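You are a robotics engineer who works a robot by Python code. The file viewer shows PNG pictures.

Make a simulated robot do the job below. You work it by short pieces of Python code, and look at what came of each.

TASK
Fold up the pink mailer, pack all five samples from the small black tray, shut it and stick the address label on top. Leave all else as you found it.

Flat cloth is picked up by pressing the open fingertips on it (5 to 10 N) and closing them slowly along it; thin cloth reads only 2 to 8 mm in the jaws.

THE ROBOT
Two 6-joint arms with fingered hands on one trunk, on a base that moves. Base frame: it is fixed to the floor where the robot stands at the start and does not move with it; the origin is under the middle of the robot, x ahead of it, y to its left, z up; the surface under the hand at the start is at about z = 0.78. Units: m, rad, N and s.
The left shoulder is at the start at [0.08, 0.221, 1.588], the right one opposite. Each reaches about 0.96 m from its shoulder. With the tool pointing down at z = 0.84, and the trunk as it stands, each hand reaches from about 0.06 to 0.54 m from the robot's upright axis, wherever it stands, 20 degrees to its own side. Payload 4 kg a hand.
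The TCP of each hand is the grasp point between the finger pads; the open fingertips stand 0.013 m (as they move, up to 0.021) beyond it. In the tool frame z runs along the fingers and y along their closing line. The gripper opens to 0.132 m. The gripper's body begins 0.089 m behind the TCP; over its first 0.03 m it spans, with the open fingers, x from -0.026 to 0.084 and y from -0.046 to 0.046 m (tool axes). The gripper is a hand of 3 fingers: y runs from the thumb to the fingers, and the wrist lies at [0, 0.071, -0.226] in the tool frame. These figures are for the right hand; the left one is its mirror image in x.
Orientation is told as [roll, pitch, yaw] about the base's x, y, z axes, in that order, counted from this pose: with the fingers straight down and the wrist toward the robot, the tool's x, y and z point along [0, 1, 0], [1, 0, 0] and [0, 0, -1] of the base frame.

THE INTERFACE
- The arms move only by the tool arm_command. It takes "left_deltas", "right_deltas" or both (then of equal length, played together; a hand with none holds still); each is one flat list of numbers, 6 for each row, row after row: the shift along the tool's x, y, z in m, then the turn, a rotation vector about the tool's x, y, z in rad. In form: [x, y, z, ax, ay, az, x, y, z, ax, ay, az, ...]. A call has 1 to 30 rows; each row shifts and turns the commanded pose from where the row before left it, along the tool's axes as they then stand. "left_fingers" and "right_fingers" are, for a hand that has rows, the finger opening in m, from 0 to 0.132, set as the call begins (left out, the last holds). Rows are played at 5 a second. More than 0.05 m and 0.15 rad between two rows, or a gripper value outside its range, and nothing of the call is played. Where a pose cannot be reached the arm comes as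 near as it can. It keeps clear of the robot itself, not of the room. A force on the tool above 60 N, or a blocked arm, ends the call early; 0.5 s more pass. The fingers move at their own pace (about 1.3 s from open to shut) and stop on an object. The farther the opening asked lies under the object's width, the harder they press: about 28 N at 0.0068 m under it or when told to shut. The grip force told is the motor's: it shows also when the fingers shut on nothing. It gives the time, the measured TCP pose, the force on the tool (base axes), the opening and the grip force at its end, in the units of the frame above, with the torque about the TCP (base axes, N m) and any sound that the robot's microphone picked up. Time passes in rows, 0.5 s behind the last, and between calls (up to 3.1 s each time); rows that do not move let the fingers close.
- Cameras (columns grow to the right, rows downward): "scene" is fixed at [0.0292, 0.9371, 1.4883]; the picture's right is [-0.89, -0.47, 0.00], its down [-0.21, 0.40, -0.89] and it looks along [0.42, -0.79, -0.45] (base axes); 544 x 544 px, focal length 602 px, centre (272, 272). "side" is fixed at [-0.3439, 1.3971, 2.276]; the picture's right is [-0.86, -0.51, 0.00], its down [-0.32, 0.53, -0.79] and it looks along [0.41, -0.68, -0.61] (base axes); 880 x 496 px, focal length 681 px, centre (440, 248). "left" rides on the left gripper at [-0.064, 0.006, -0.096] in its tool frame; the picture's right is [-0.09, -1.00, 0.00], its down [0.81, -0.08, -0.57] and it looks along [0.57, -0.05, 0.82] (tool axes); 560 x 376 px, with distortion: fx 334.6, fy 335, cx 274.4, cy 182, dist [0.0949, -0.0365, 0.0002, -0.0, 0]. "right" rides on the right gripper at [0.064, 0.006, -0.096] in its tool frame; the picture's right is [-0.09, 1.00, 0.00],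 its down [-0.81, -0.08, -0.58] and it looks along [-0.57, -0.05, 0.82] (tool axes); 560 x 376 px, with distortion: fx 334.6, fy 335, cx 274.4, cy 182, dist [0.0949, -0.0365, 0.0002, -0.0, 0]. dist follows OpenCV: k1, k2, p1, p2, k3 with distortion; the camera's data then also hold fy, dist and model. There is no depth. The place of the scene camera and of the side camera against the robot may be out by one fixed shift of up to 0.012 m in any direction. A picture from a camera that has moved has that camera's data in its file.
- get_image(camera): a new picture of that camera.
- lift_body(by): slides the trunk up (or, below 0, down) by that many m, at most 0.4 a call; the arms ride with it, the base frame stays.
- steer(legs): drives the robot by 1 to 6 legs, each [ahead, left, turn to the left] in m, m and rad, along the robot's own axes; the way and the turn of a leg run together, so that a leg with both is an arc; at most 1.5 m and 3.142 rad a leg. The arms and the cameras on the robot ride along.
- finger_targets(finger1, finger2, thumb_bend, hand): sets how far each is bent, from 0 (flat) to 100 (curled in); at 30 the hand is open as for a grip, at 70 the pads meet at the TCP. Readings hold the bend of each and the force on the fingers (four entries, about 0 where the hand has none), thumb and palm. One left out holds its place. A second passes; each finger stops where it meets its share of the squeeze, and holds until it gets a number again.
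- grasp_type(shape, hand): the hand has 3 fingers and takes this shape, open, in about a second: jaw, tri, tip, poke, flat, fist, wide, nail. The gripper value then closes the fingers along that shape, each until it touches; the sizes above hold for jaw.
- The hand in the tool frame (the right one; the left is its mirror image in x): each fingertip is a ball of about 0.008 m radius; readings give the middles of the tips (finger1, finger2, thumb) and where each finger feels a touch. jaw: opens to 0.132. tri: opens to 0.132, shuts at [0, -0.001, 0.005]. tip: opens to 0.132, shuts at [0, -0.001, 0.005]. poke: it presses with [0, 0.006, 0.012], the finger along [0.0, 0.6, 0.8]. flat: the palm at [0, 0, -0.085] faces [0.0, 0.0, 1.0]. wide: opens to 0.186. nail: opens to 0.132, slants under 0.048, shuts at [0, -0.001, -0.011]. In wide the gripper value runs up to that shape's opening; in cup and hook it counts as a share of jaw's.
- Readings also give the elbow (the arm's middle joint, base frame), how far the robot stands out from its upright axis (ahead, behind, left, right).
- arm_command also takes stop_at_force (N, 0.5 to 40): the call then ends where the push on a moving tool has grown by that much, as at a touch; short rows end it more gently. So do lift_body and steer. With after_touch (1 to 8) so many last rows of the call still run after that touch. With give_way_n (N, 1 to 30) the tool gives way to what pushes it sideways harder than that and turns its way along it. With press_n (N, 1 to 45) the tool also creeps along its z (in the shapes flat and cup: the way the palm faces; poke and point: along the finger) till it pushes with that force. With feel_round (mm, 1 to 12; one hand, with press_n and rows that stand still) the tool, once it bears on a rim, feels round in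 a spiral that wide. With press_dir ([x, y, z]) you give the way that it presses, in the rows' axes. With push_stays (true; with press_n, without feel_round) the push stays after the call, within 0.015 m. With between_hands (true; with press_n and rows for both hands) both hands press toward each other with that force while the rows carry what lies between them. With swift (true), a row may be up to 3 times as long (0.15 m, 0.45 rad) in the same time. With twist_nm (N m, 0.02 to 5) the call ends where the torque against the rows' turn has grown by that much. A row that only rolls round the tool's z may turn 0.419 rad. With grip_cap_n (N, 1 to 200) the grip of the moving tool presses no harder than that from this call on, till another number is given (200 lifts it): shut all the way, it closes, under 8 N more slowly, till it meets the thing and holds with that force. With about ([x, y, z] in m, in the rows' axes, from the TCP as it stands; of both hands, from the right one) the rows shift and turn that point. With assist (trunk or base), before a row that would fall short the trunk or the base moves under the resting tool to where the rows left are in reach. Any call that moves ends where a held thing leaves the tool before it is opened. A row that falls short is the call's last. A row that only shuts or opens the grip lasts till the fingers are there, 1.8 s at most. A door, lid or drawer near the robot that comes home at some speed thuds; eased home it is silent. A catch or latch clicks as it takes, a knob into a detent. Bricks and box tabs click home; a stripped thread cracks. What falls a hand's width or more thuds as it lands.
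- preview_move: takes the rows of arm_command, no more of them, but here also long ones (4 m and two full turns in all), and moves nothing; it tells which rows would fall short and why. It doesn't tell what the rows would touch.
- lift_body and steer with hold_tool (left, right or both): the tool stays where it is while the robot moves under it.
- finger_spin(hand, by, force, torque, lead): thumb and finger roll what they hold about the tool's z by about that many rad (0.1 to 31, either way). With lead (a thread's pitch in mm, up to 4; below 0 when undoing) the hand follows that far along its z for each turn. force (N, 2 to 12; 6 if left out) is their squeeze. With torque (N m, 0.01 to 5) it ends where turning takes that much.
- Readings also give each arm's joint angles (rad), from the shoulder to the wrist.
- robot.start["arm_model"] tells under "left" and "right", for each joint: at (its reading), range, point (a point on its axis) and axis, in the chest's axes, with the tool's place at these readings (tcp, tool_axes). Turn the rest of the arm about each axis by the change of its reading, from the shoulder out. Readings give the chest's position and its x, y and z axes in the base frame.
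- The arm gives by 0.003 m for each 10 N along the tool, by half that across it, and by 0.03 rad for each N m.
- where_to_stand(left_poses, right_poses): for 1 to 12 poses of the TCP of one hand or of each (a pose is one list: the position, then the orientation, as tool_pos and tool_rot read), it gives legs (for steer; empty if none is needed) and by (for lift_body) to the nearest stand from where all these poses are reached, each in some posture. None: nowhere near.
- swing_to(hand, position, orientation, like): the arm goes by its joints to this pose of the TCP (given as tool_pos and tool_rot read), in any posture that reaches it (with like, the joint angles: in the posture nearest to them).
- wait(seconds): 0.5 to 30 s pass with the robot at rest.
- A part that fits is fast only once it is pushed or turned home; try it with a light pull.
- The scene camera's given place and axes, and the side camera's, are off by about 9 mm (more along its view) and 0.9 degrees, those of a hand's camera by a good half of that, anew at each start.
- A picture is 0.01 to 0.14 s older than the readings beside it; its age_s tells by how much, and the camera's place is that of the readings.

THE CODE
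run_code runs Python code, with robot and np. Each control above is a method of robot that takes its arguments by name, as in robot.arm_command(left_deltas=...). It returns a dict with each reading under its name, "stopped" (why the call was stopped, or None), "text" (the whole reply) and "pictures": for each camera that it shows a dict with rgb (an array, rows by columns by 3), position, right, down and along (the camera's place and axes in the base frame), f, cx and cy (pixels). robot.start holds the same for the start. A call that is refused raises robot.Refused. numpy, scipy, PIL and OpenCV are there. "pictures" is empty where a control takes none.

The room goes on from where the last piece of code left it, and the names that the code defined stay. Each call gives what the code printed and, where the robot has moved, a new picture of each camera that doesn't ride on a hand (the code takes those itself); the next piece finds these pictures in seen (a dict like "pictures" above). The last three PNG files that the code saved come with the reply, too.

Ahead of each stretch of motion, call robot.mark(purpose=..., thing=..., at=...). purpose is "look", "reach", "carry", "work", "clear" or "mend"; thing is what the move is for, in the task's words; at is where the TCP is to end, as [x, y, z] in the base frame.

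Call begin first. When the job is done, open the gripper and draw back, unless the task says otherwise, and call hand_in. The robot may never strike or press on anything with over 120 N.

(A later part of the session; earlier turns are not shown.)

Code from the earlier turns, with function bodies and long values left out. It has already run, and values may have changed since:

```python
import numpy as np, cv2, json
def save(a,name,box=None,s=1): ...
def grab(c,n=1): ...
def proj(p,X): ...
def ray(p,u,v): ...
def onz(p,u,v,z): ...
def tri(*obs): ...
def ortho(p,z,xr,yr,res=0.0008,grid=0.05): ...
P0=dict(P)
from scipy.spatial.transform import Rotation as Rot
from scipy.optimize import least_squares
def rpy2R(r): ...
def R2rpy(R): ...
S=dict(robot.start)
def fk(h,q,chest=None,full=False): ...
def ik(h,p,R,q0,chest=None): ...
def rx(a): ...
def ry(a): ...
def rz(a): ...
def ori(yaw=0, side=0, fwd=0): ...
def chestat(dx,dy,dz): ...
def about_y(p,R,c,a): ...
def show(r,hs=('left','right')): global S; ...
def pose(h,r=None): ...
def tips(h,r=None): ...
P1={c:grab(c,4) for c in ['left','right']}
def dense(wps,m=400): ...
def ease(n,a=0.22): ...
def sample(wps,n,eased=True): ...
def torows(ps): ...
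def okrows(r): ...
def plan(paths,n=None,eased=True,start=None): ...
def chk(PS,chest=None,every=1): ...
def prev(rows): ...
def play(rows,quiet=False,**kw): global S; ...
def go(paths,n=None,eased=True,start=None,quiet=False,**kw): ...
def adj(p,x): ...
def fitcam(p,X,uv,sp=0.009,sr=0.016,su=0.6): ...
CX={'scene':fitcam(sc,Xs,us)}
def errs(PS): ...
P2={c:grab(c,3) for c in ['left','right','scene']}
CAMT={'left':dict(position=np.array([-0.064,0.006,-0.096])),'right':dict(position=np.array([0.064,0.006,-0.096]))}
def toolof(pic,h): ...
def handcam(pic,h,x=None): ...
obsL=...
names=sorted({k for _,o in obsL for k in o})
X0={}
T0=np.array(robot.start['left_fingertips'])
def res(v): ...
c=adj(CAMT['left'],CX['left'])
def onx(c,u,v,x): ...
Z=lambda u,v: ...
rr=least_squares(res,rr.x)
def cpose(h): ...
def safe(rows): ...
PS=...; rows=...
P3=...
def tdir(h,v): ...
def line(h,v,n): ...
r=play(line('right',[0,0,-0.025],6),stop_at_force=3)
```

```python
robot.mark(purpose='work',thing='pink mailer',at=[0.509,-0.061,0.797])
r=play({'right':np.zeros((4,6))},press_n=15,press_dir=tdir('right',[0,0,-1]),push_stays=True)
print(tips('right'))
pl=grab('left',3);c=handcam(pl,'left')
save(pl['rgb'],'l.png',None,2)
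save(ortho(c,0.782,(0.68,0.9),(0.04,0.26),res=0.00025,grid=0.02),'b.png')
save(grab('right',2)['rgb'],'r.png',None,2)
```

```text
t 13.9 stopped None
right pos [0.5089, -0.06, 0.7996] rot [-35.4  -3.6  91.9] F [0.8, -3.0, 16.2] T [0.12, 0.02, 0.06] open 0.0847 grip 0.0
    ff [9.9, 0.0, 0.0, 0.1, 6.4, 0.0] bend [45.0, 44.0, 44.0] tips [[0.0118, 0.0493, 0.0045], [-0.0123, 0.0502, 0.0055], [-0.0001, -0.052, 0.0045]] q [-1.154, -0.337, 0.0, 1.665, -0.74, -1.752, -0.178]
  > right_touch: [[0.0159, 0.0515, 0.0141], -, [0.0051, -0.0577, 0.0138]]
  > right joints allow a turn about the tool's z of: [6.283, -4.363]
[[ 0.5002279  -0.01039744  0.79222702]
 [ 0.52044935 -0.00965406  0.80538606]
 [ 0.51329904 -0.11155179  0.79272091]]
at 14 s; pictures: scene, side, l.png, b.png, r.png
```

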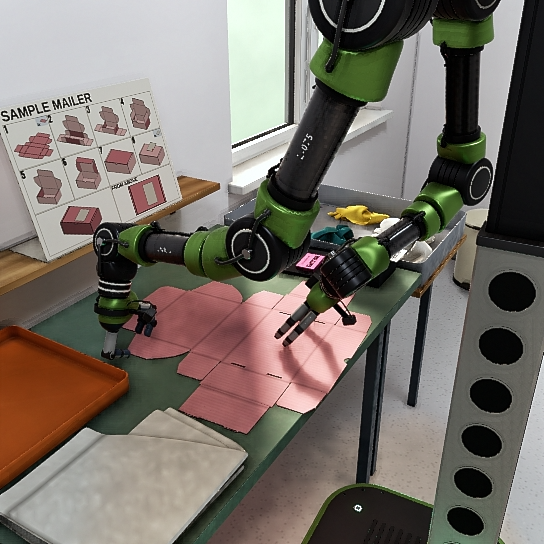

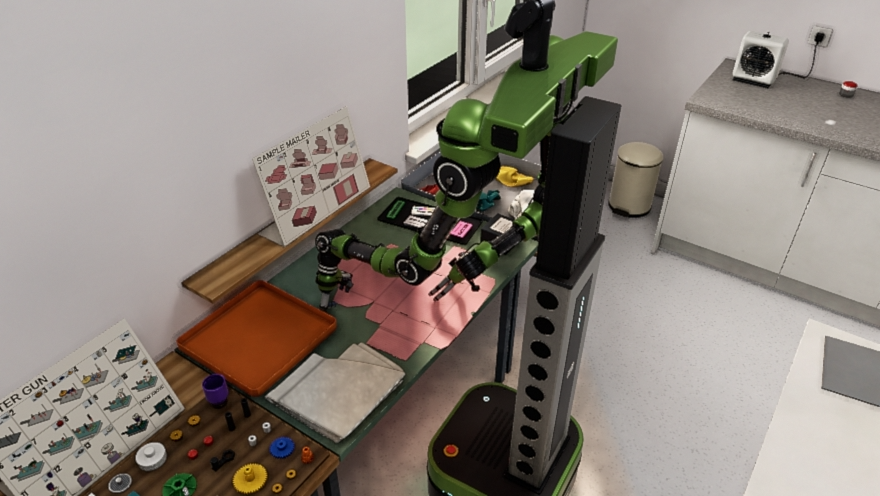

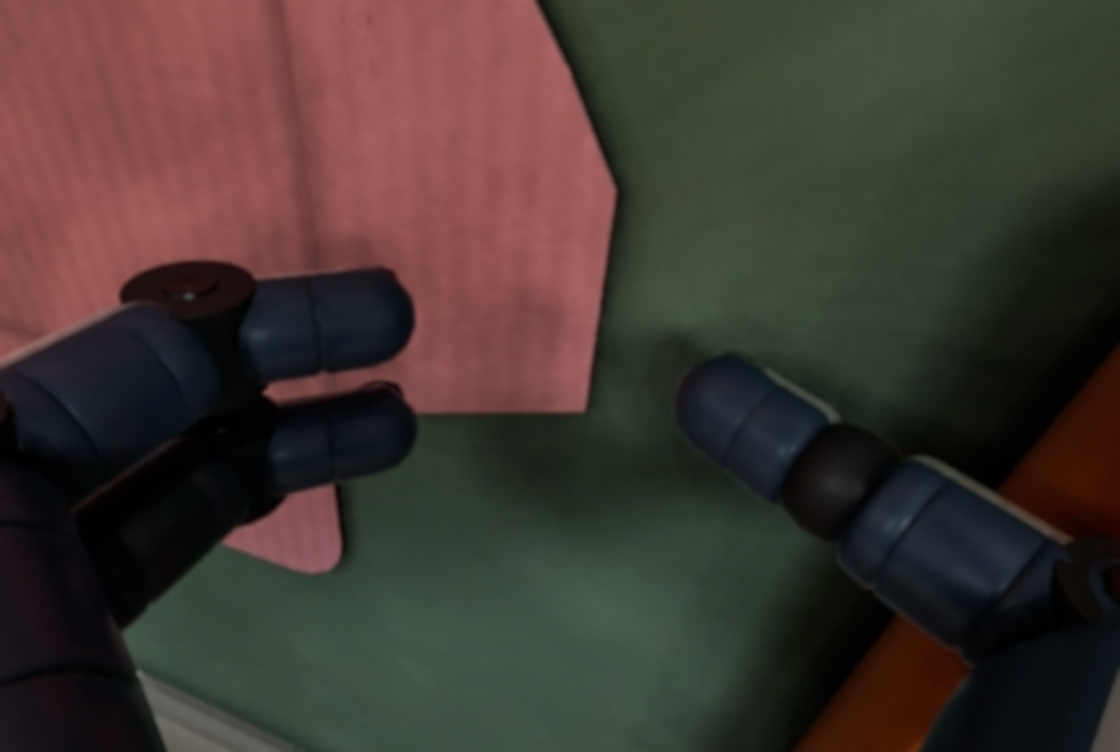

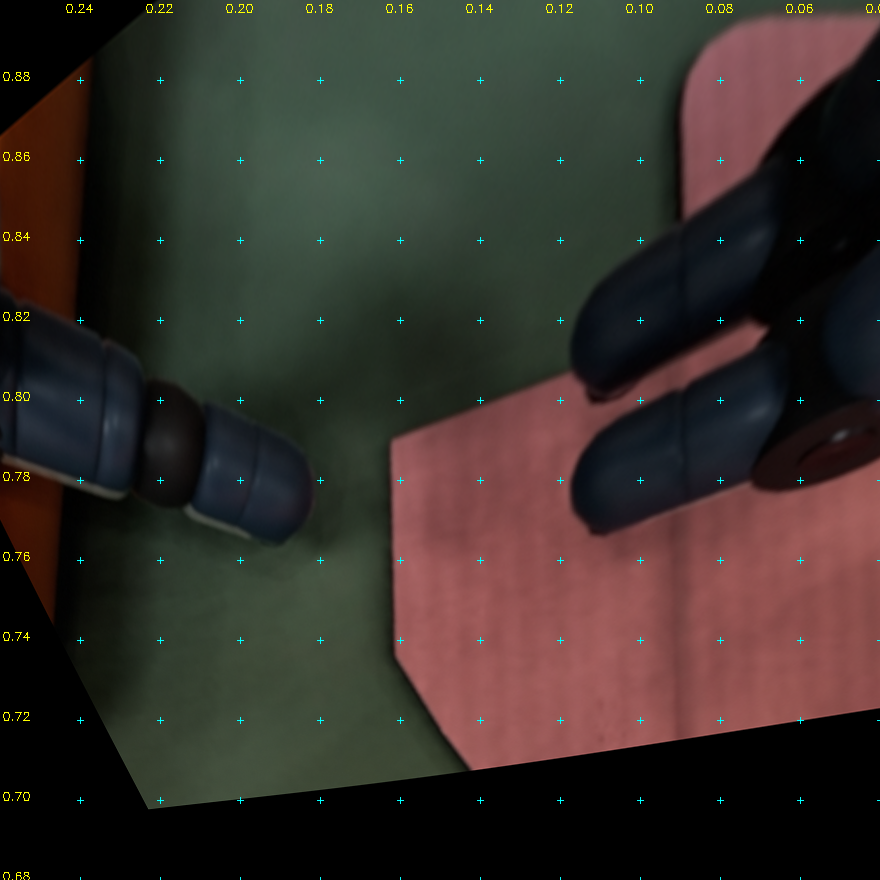

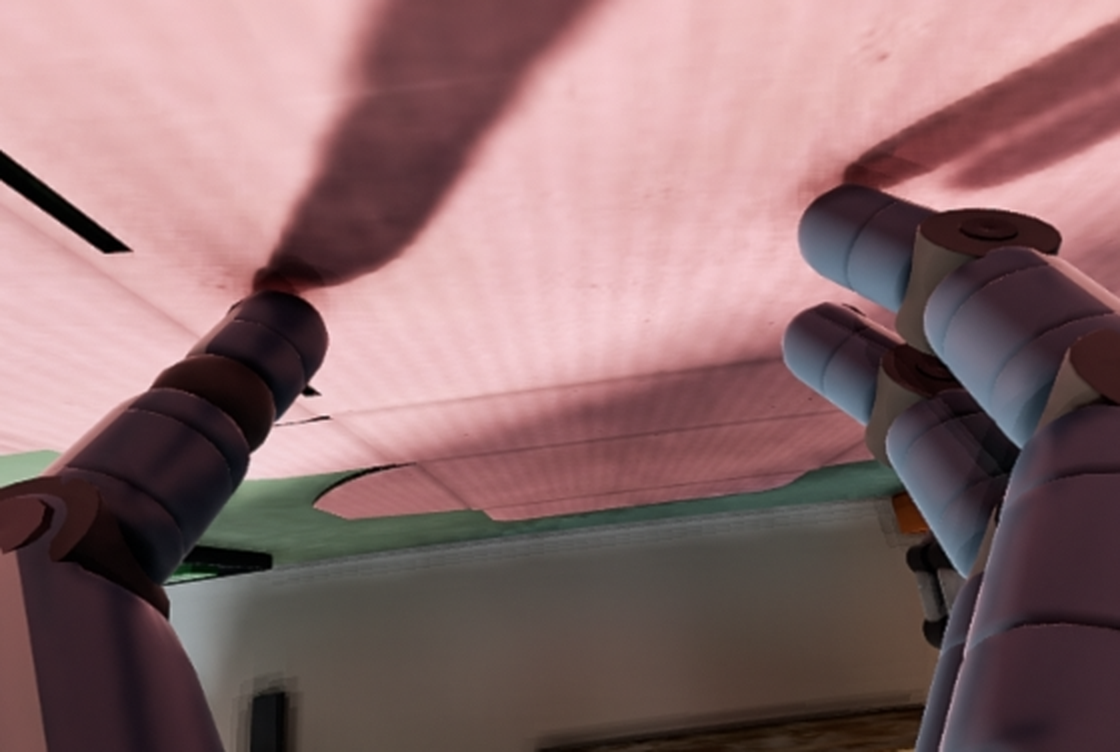

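```python
def touch(h,r=None):
    r=r or S;p,R=pose(h,r);out=[]
    import re
    m=re.search(h+r'_touch: (.*)',r['text'])
    if not m: return None
    for t in eval(re.sub(r'(?<=[\[ ])-(?=[,\]])','None',m.group(1))):
        out.append(None if t is None else np.round(p+R@np.array(t),4))
    return out
print('R touch',touch('right'))
def at_tip(X,R,t): return np.array(X,float)-R@np.array(t)
TH=np.array(S['left_fingertips'][2])
robot.mark(purpose='reach',thing='pink mailer',at=[0.762,0.14,0.79])
Ra=ori(-90,-25,0)
r=go({'left':[(at_tip([0.763,0.173,0.7945],Ra,TH),Ra)]},n=4)
r=play({'left':np.zeros((3,6))},press_n=3,press_dir=tdir('left',[0,0,-1]))
print(tips('left')[2],touch('left'))
pl=grab('left',2);save(pl['rgb'],'l.png',(200,100,480,300),4)
```

```text
R touch [array([ 0.5023, -0.0075,  0.7822]), None, array([ 0.5146, -0.1165,  0.7818])]
t 15.6 stopped None
left pos [0.7623, 0.1391, 0.797] rot [ -0.2 -24.6 -90. ] F [-0.5, 0.3, -0.3] T [0.03, 0.0, -0.02] open 0.0437 grip 0.0
    ff [0.1, 0.0, 0.0, 0.1, 0.0, 0.0] bend [61.0, 61.0, 48.0] tips [[-0.0123, 0.0291, -0.0112], [0.0123, 0.0289, -0.0112], [-0.0002, -0.0302, -0.0121]] q [-0.106, 0.325, 0.0, 1.066, -0.267, -1.428, -1.422]
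  > right_touch: [[0.0161, 0.0532, 0.0137], -, [0.0057, -0.0566, 0.0128]]
  > left joints allow a turn about the tool's z of: [1.396, -1.222]
  err left [-0.9 -1.4  0.7] mm [ 0.4  0.2 -0.1]
t 16.5 stopped None
left pos [0.7615, 0.1402, 0.7945] rot [ -0.2 -24.6 -90. ] F [-0.7, -0.1, 0.7] T [0.01, -0.01, -0.02] open 0.0437 grip 0.0
    ff [0.0, 0.0, 0.0, 0.0, 0.1, 0.1] bend [61.0, 61.0, 48.0] tips [[-0.0123, 0.0291, -0.0112], [0.0123, 0.0289, -0.0112], [-0.0002, -0.0302, -0.0121]] q [-0.106, 0.328, 0.0, 1.052, -0.269, -1.417, -1.419]
  > right_touch: [[0.0158, 0.0521, 0.014], -, [0.005, -0.0569, 0.0129]]
  > left joints allow a turn about the tool's z of: [1.396, -1.222]
[0.76132252 0.17269506 0.79290963] None
at 16 s; pictures: scene, side, l.png
```

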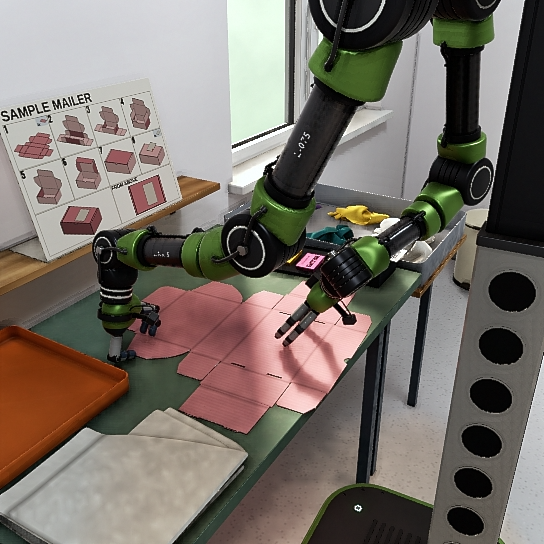

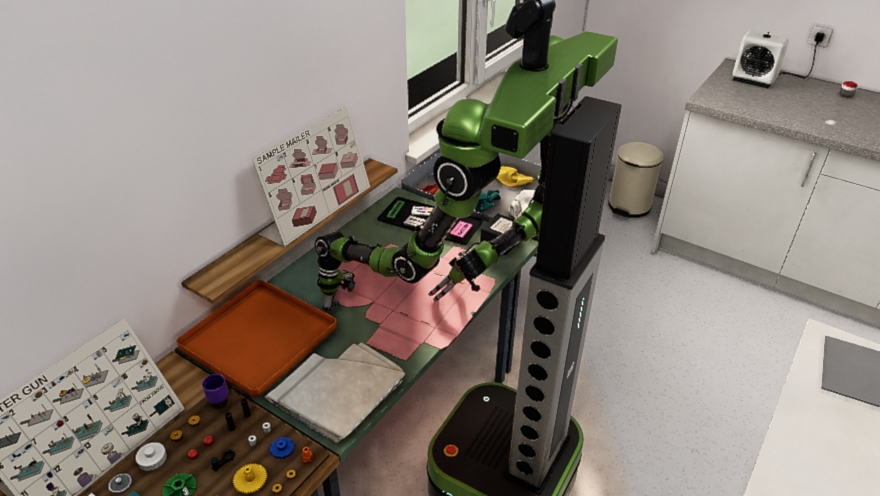

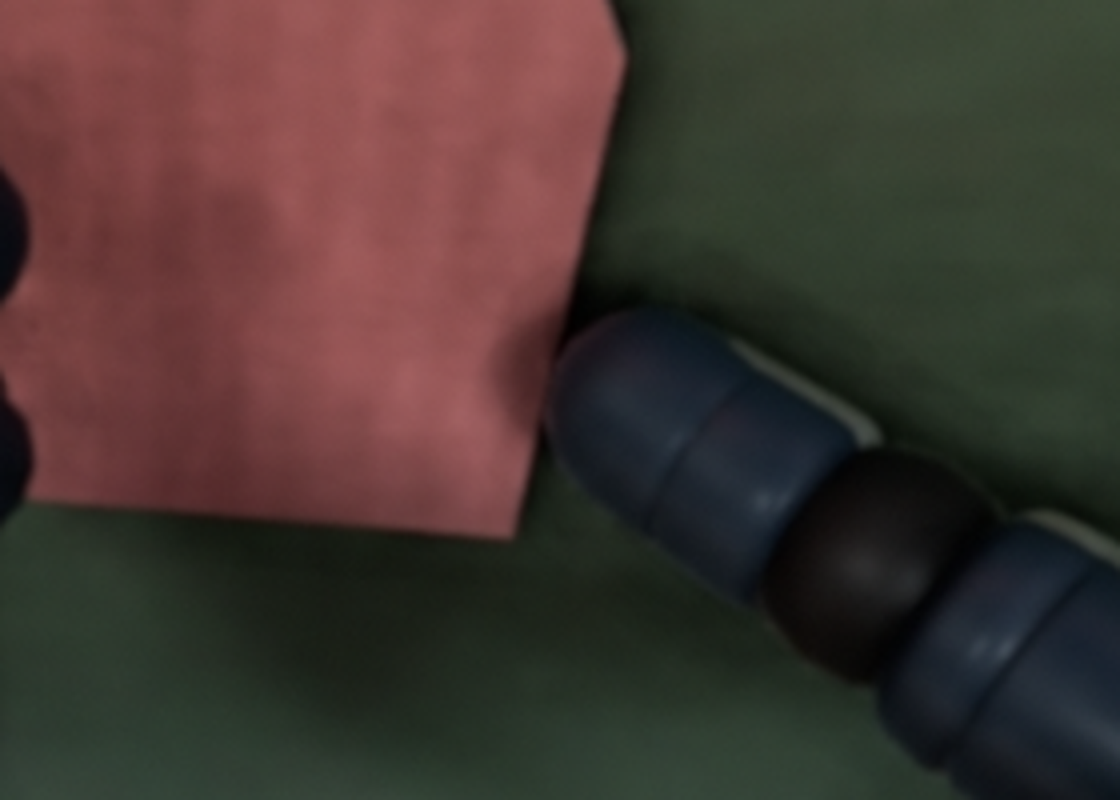

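```python
def show(r,hs=('left','right')):
    global S
    S=r
    print('t',r['t'],'stopped',r['stopped'])
    for h in hs:
        print(h,'pos',r[h+'_tool_pos'],'rot',np.round(np.degrees(r[h+'_tool_rot']),1),'F',r[h+'_contact_force'],'T',r[h+'_wrist_torque'],'open',r[h+'_opening'],'grip',r[h+'_grip_force'])
        print('    ff',r[h+'_finger forces'],'bend',r[h+'_bend'],'q',r[h+'_joint angles'])
        print('    tips',np.round(tips(h,r),4).tolist(),'touch',touch(h,r))
    known=('left_','right_','t:','trunk travel','robot x','stands out','chest','left joints allow','right joints allow')
    for l in r['text'].split('\n'):
        if l and not l.startswith(known): print('  >',l)
robot.mark(purpose='work',thing='pink mailer',at=[0.762,0.133,0.792])
r=play({'left':np.zeros((5,6))},press_n=3,press_dir=tdir('left',[0,0,-1]))
print([l for l in r['text'].split('\n') if 'touch' in l],r['left_fingertips'])
```

```text
t 17.6 stopped None
left pos [0.7637, 0.1406, 0.7909] rot [ -0.1 -24.6 -90. ] F [-0.5, -0.2, 2.3] T [0.08, -0.01, -0.01] open 0.0436 grip 0.0
    ff [0.0, 0.0, 0.1, 0.1, 2.8, 0.1] bend [61.0, 61.0, 48.0] q [-0.106, 0.332, 0.0, 1.038, -0.271, -1.405, -1.415]
    tips [[0.7514, 0.1188, 0.8132], [0.776, 0.119, 0.8131], [0.764, 0.1729, 0.7906]] touch [None, None, array([0.763 , 0.1681, 0.7814])]
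['left_touch: [-, -, [-0.0007, -0.029, -0.0028]]', 'right_touch: [[0.0155, 0.0526, 0.0141], -, [0.0053, -0.0568, 0.0129]]'] [[-0.0123, 0.0291, -0.0112], [0.0123, 0.0289, -0.0112], [0.0003, -0.0295, -0.0132]]
at 18 s; pictures: scene, side
```

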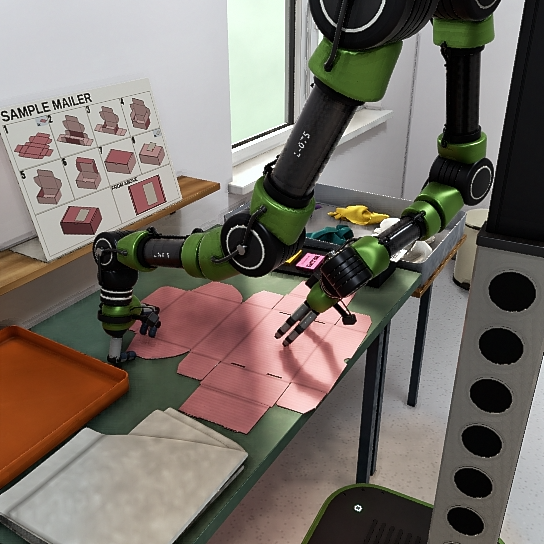

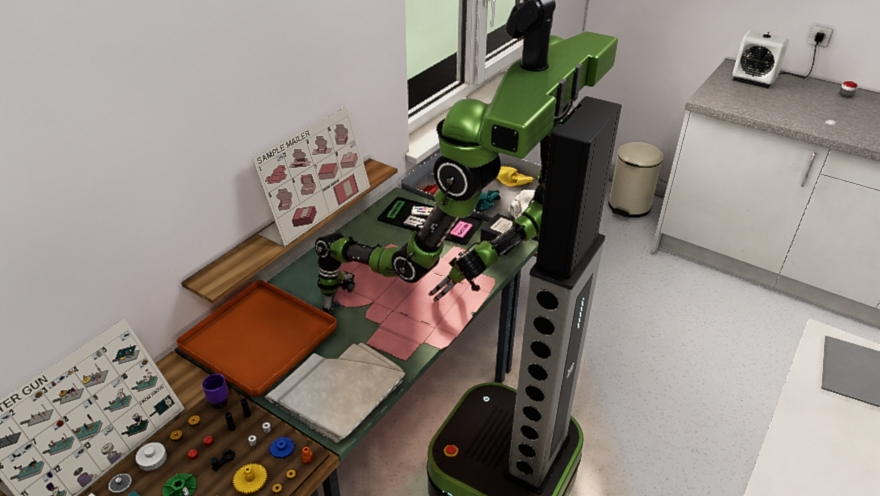

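```python
plA=grab('left',2);prA=grab('right',2)
r=play(line('left',[0,-0.009,0],5),press_n=3,press_dir=tdir('left',[0,0,-1]))
print([l for l in r['text'].split('\n') if 'touch' in l],r['left_fingertips'])
pl=grab('left',2);save(pl['rgb'],'l.png',(200,100,480,300),4)
a=ortho(handcam(plA,'left'),0.782,(0.70,0.86),(0.08,0.2),res=0.0002,grid=0.02);b=ortho(handcam(pl,'left'),0.782,(0.70,0.86),(0.08,0.2),res=0.0002,grid=0.02)
save(np.hstack([a,b]),'b.png')
```

```text
t 19.0 stopped None
left pos [0.763, 0.1346, 0.793] rot [  0.  -24.2 -89.9] F [0.4, 2.0, 4.9] T [0.19, -0.01, 0.03] open 0.0445 grip 0.2
    ff [0.0, 0.0, 0.0, 0.0, 5.7, 0.0] bend [61.0, 61.0, 48.0] q [-0.124, 0.335, 0.0, 1.037, -0.276, -1.414, -1.398]
    tips [[0.7507, 0.1126, 0.8152], [0.7753, 0.1129, 0.8151], [0.7627, 0.1697, 0.7904]] touch [None, None, array([0.7626, 0.1634, 0.7816])]
['left_touch: [-, -, [-0.0003, -0.031, -0.0014]]', 'right_touch: [[0.0162, 0.0526, 0.014], -, [0.0046, -0.0572, 0.0144]]'] [[-0.0123, 0.0291, -0.0112], [0.0123, 0.0289, -0.0112], [-0.0002, -0.0331, -0.0121]]
at 19 s; pictures: scene, side, l.png, b.png
```

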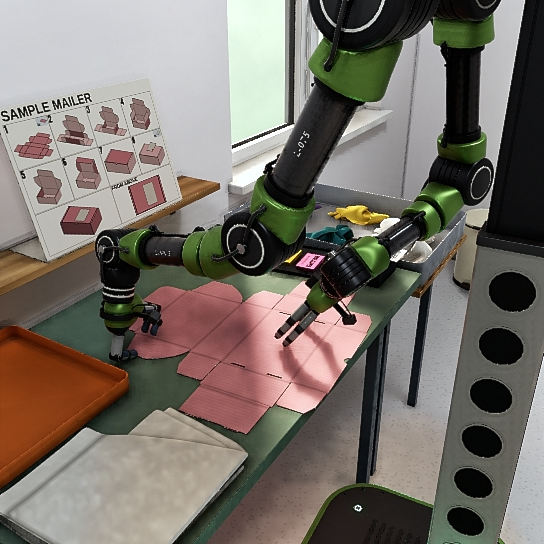

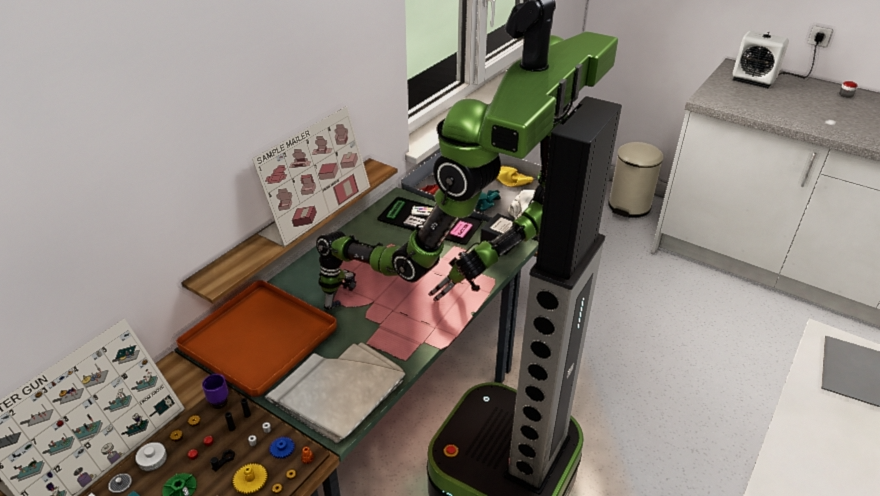

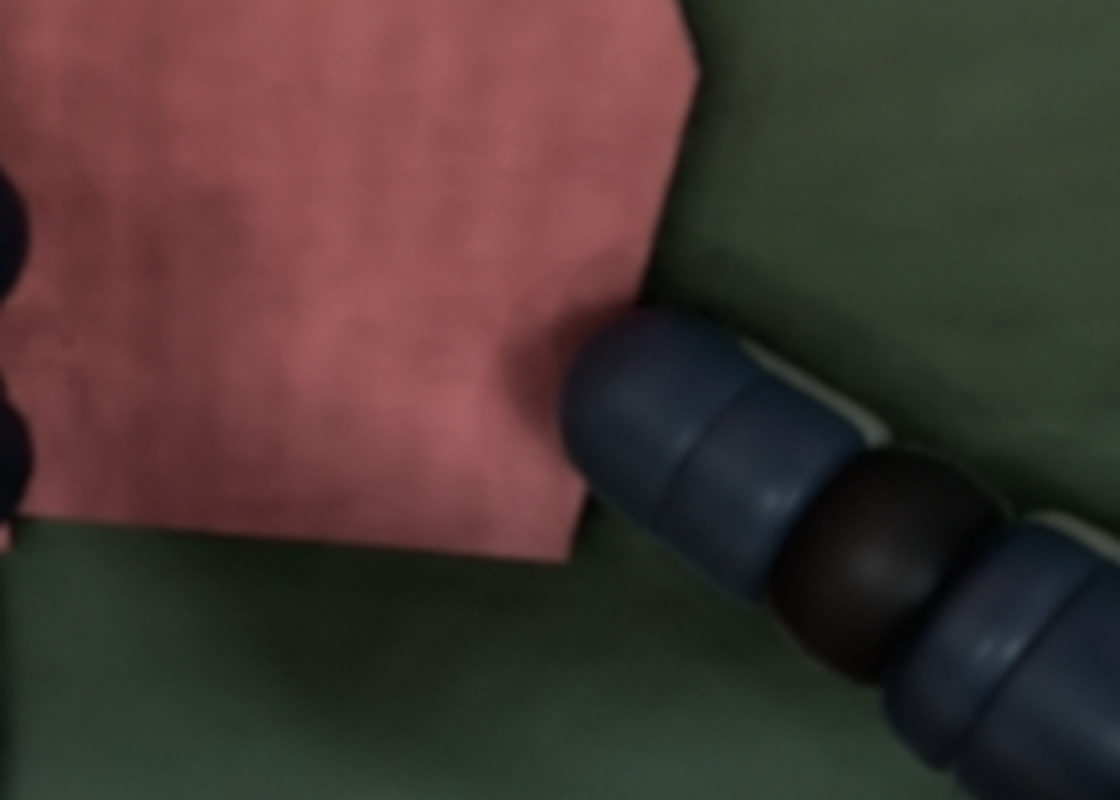

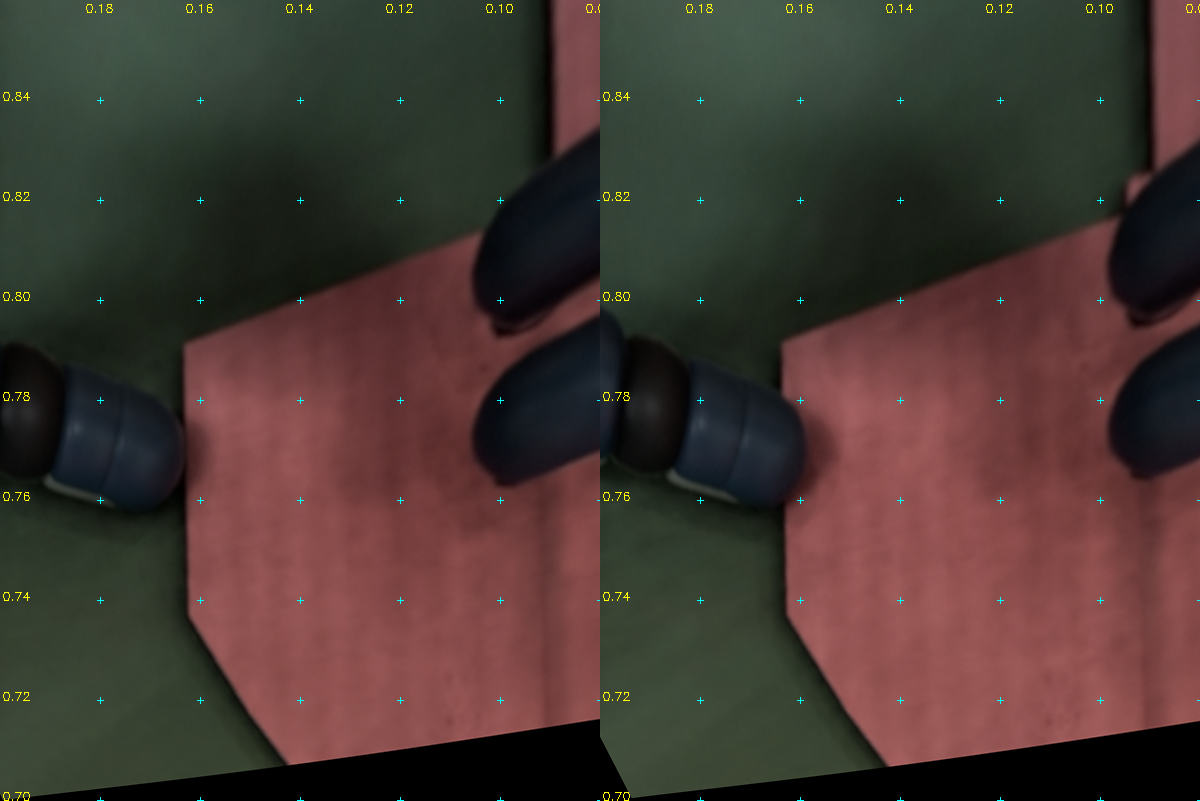

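```python
plA=pl
r=play(line('left',[0,-0.004,0],4),press_n=2.5,press_dir=tdir('left',[0,0,-1]))
print([l for l in r['text'].split('\n') if 'touch' in l],r['left_fingertips'],r['right_contact_force'],r['right_wrist_torque'])
pl=grab('left',2);save(pl['rgb'],'l.png',(200,100,480,300),4)
a=ortho(handcam(plA,'left'),0.782,(0.70,0.86),(0.08,0.2),res=0.0002,grid=0.02);b=ortho(handcam(pl,'left'),0.782,(0.70,0.86),(0.08,0.2),res=0.0002,grid=0.02)
save(np.hstack([a,b]),'b.png')
pr=grab('right',2);save(np.vstack([prA['rgb'][190:300,130:420],pr['rgb'][190:300,130:420]]),'r.png',None,4)
```

```text
t 20.3 stopped None
left pos [0.7634, 0.1314, 0.7938] rot [ -0.1 -24.2 -89.8] F [0.7, 5.9, 4.3] T [0.17, -0.02, -0.03] open 0.0461 grip 0.0
    ff [0.1, 0.1, 0.0, 0.0, 7.1, 0.1] bend [61.0, 61.0, 48.0] q [-0.131, 0.335, 0.0, 1.042, -0.276, -1.421, -1.393]
    tips [[0.7512, 0.1094, 0.8159], [0.7758, 0.1097, 0.8158], [0.7637, 0.1658, 0.7904]] touch [None, None, array([0.7643, 0.1622, 0.784 ])]
['left_touch: [-, -, [0.001, -0.0321, -0.0037]]', 'right_touch: [[0.0165, 0.053, 0.0144], -, [0.0054, -0.0573, 0.0124]]'] [[-0.0123, 0.0291, -0.0112], [0.0123, 0.0289, -0.0112], [0.0004, -0.0328, -0.011]] [-0.7, -2.8, 14.7] [0.14, 0.04, -0.3]
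at 20 s; pictures: scene, side, l.png, b.png, r.png
```

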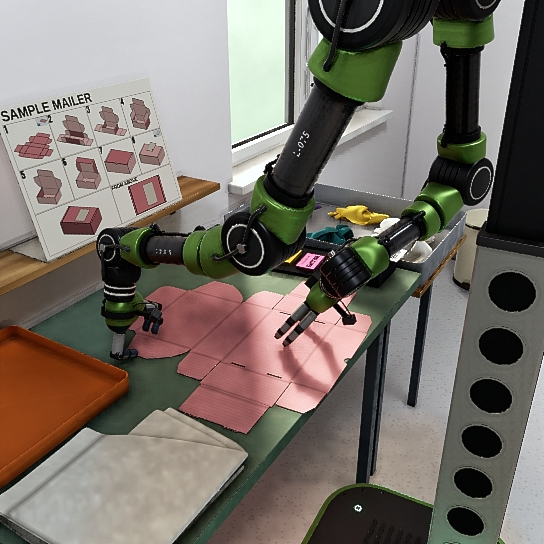

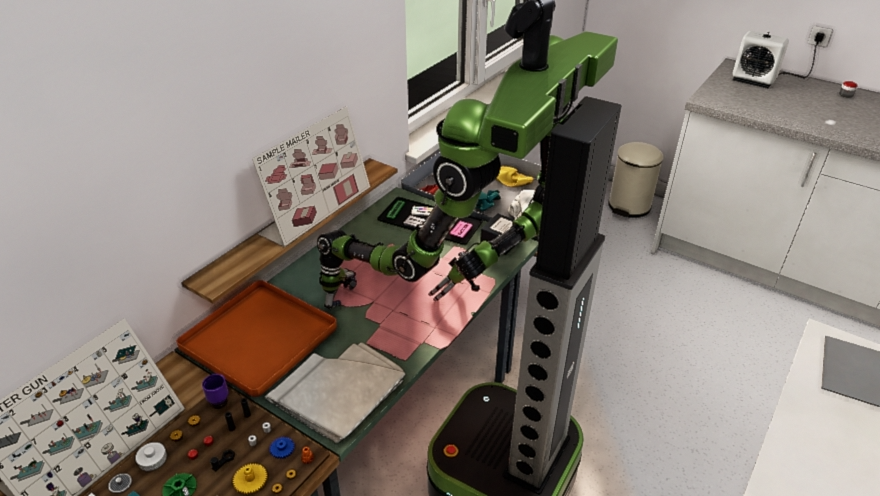

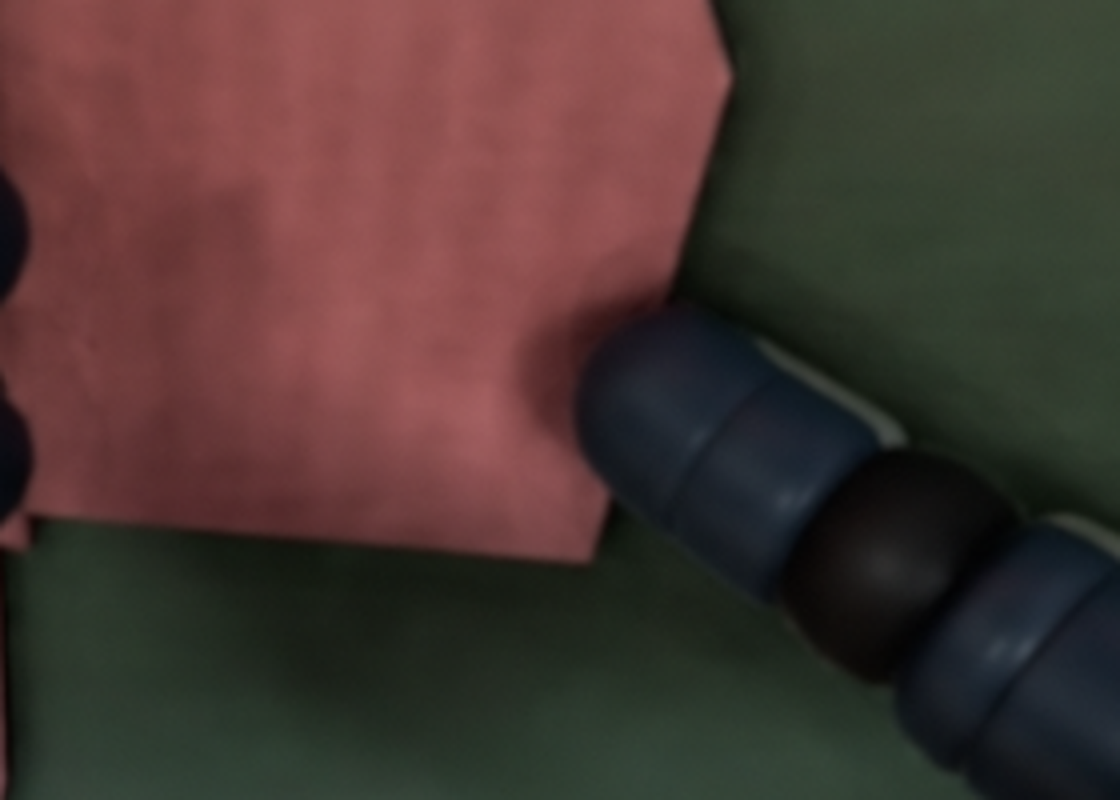

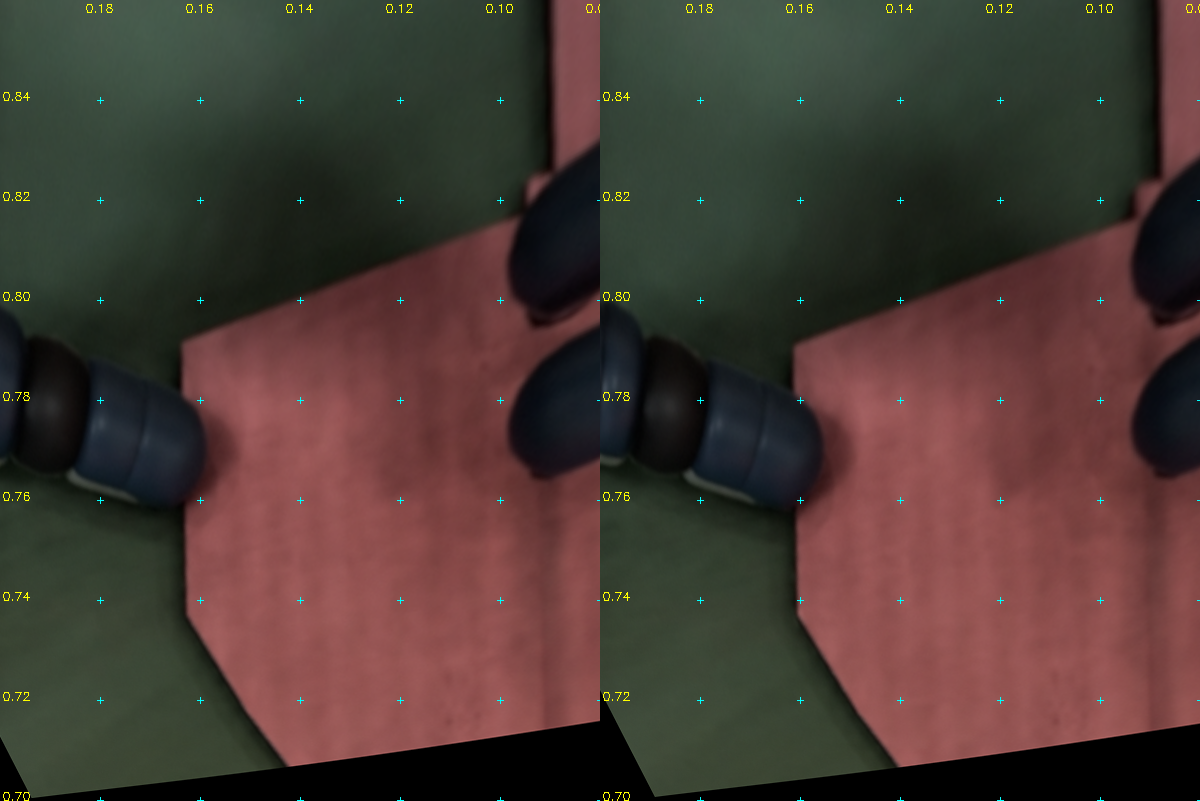

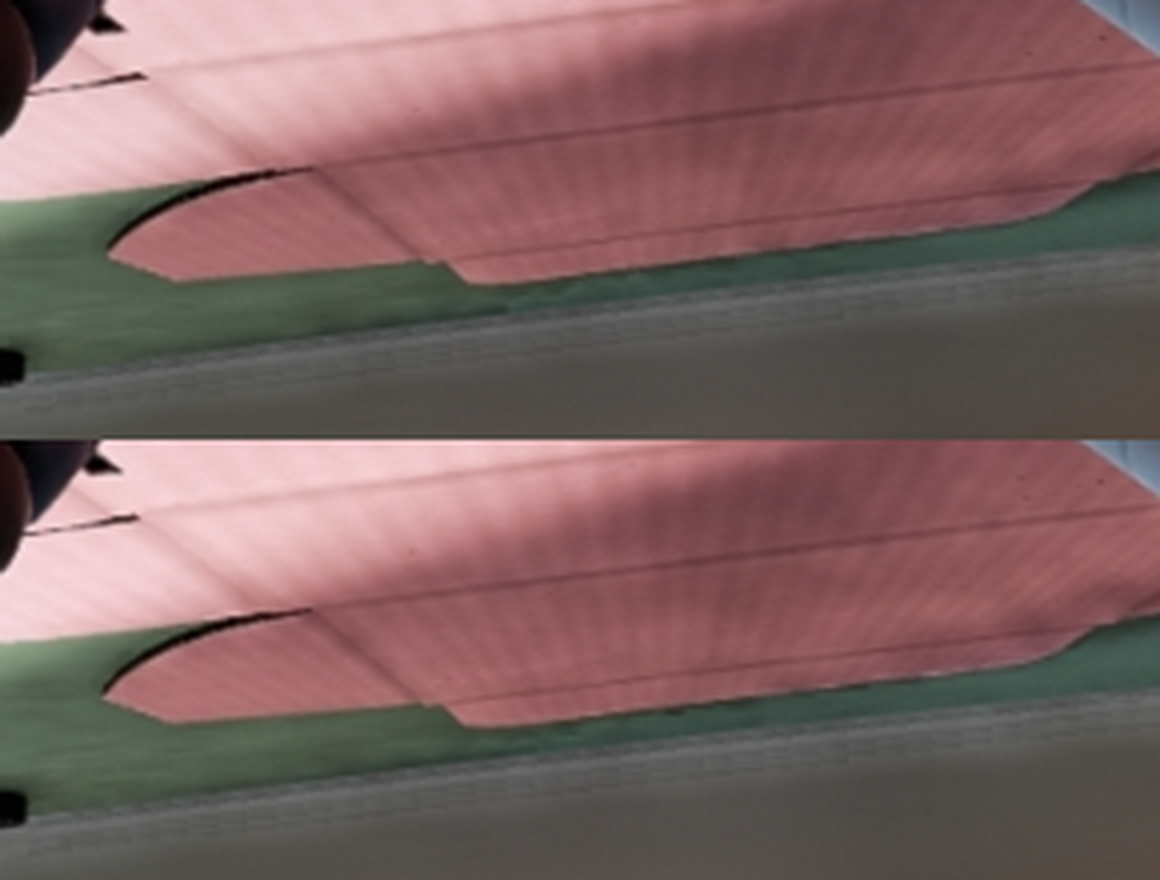

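```python
def arcpath(h,tpt,c,axis,angs,rots,dr=None,start=None):
    # tool point tpt follows an arc round c about axis; the hand turns by rots (deg) about the same axis
    p,R=start or pose(h);X=p+R@np.array(tpt);axis=np.array(axis,float);axis/=np.linalg.norm(axis);c=np.array(c,float)
    v=X-c;va=axis*(v@axis);vr=v-va;out=[]
    for i,(a,b) in enumerate(zip(angs,rots)):
        k=1+(0 if dr is None else dr[i])/np.linalg.norm(vr)
        Xi=c+va+Rot.from_rotvec(axis*np.radians(a)).apply(vr*k);Ri=Rot.from_rotvec(axis*np.radians(b)).as_matrix()@R
        out.append((Xi-Ri@np.array(tpt),Ri))
    return out
NAIL=[0,-0.031,-0.003]
u=ease(9)[1:]
w=arcpath('left',NAIL,[0.763,0.0895,0.782],[1,0,0],32*u,-6*u,dr=0.001*np.minimum(1,3*u))
robot.mark(purpose='work',thing='pink mailer',at=[float(x) for x in w[-1][0]])
r=play({'left':torows([pose('left')]+w)})
print(r['right_contact_force'],r['right_wrist_torque'])
pl=grab('left',2);save(pl['rgb'],'l.png',None,2)
save(grab('scene',2)['rgb'],'a.png',(70,260,270,400),5)
pr=grab('right',2);save(pr['rgb'],'r.png',None,2)
```

```text
t 22.5 stopped None
left pos [0.7615, 0.1182, 0.8344] rot [ -0.1 -30.8 -89.8] F [0.5, -0.1, -0.3] T [0.0, -0.02, -0.02] open 0.0444 grip 0.0
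    ff [0.0, 0.0, 0.1, 0.0, 0.0, 0.1] bend [61.0, 61.0, 48.0] q [-0.103, 0.297, 0.0, 1.203, -0.161, -1.517, -1.457]
    tips [[0.7493, 0.0989, 0.8589], [0.7739, 0.0991, 0.8588], [0.7614, 0.1514, 0.8288]] touch None
[-0.4, -2.8, 15.3] [0.09, 0.04, -0.2]
at 23 s; pictures: scene, side, l.png, a.png, r.png
```

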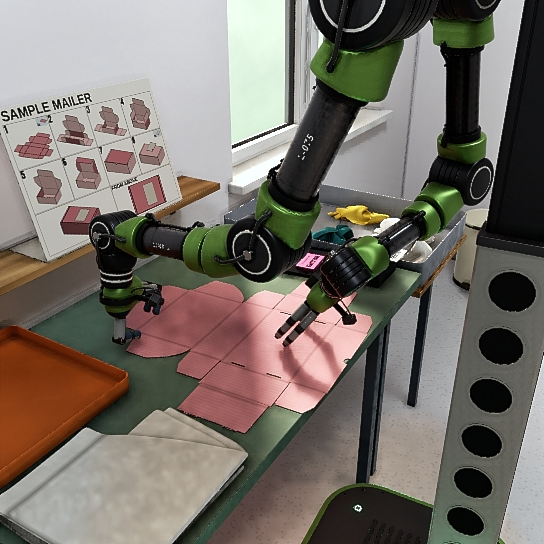

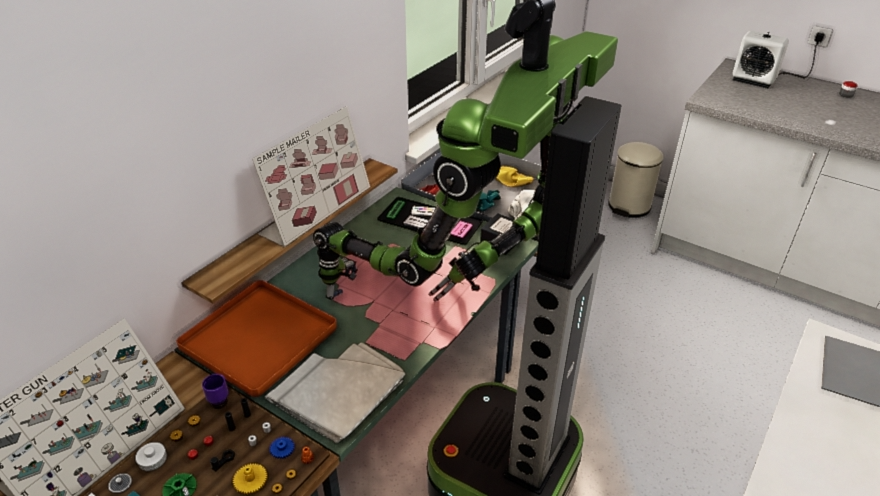

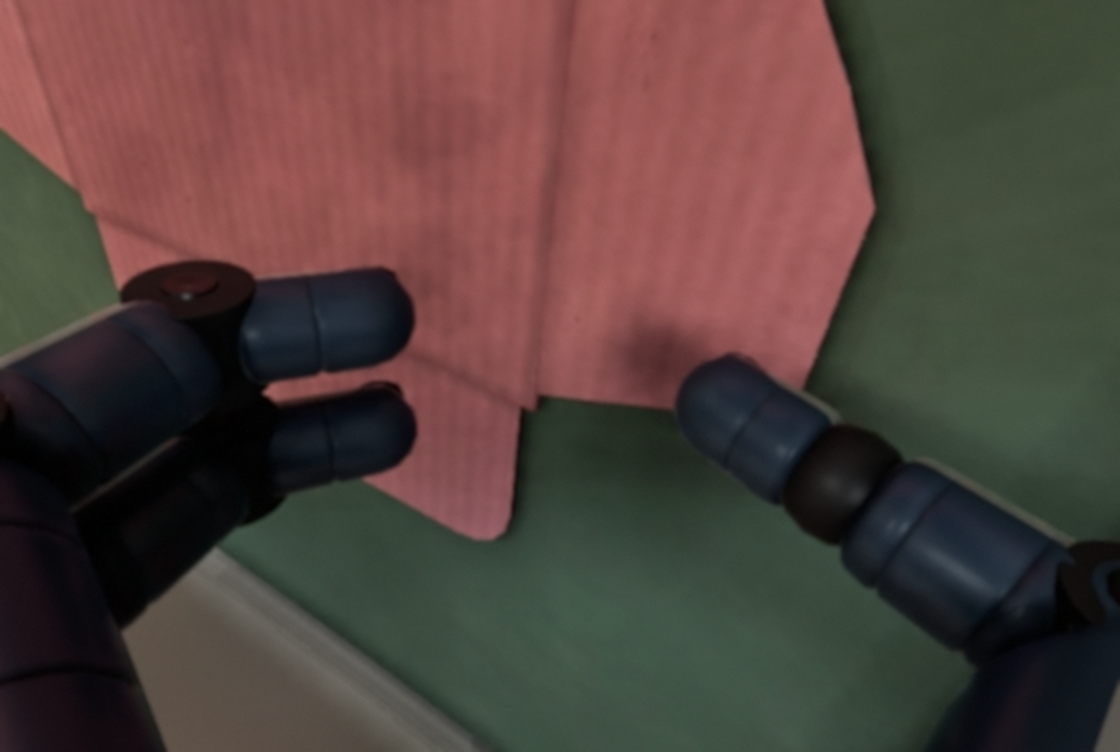

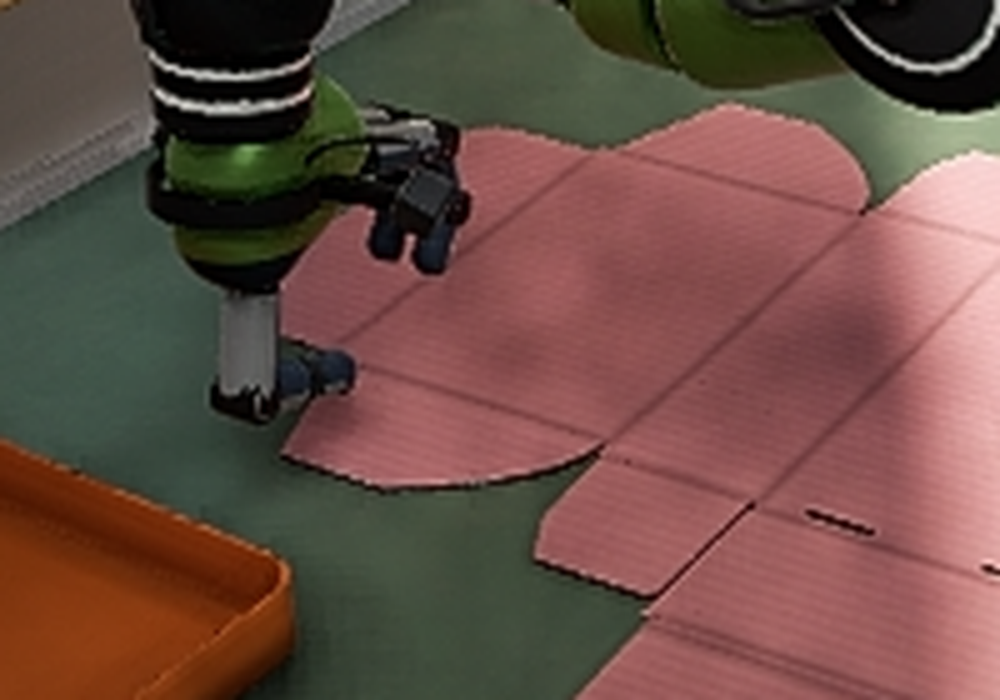

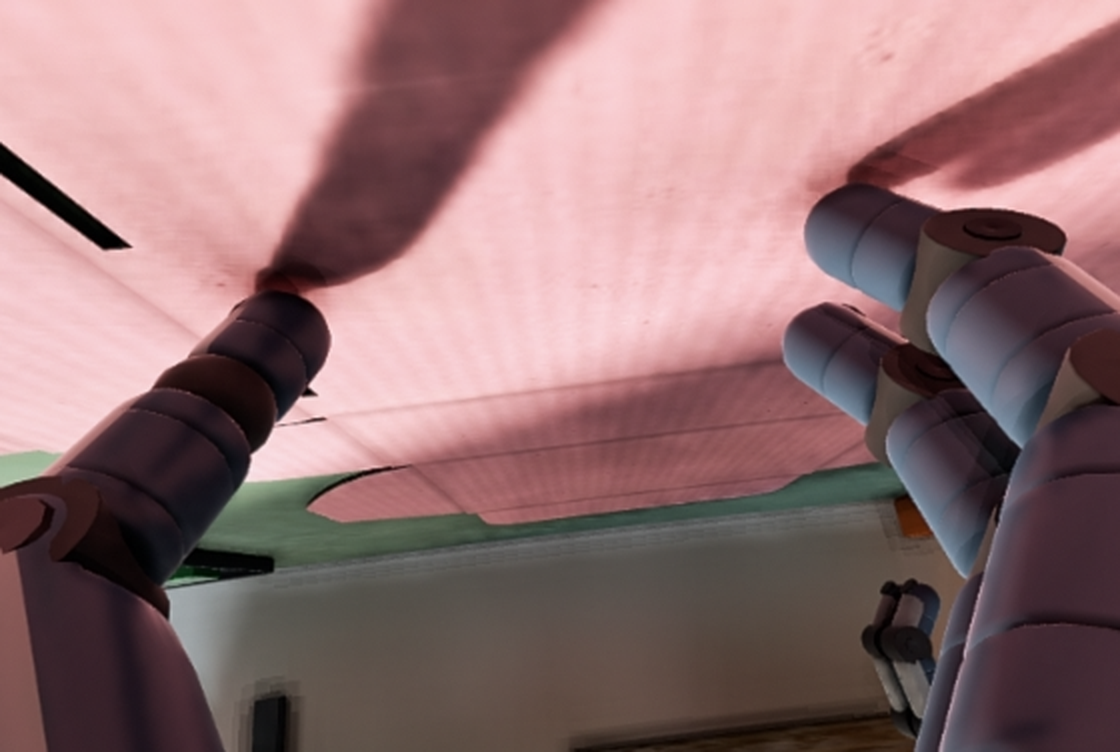

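```python
pl=grab('left',3);c=handcam(pl,'left')
for uv in [(875,208),(538,409),(538,397),(853,88),(88,210)]: print(uv,np.round(onz(c,uv[0]/2,uv[1]/2,0.782),4))
c4=handcam(P3['left'],'left')
for uv in [(712,73),(503,267),(503,252),(679,231),(82,162)]: print(uv,np.round(onz(c4,uv[0]/2,uv[1]/2,0.782),4))
sc=adj(grab('scene',6),CX['scene']);sc0=adj(P0['scene'],CX['scene'])
a=ortho(sc,0.782,(0.33,0.93),(-0.33,0.3),res=0.0006,grid=0);b=ortho(sc0,0.782,(0.33,0.93),(-0.33,0.3),res=0.0006,grid=0)
m=np.stack([a[...,0],b[...,0],b[...,0]],-1);save(m,'a.png')
save(ortho(c,0.782,(0.68,0.92),(-0.1,0.24),res=0.0003,grid=0.02),'b.png')
```

```text
(875, 208) [0.7395 0.1584 0.782 ]
(538, 409) [0.8239 0.0903 0.782 ]
(538, 397) [0.8194 0.0898 0.782 ]
(853, 88) [0.7198 0.147  0.782 ]
(88, 210) [ 0.8261 -0.1292  0.782 ]
(712, 73) [0.7355 0.1636 0.782 ]
(503, 267) [0.8216 0.0967 0.782 ]
(503, 252) [0.8148 0.0963 0.782 ]
(679, 231) [0.7888 0.1649 0.782 ]
(82, 162) [ 0.8258 -0.1207  0.782 ]
at 23 s; pictures: a.png, b.png
```

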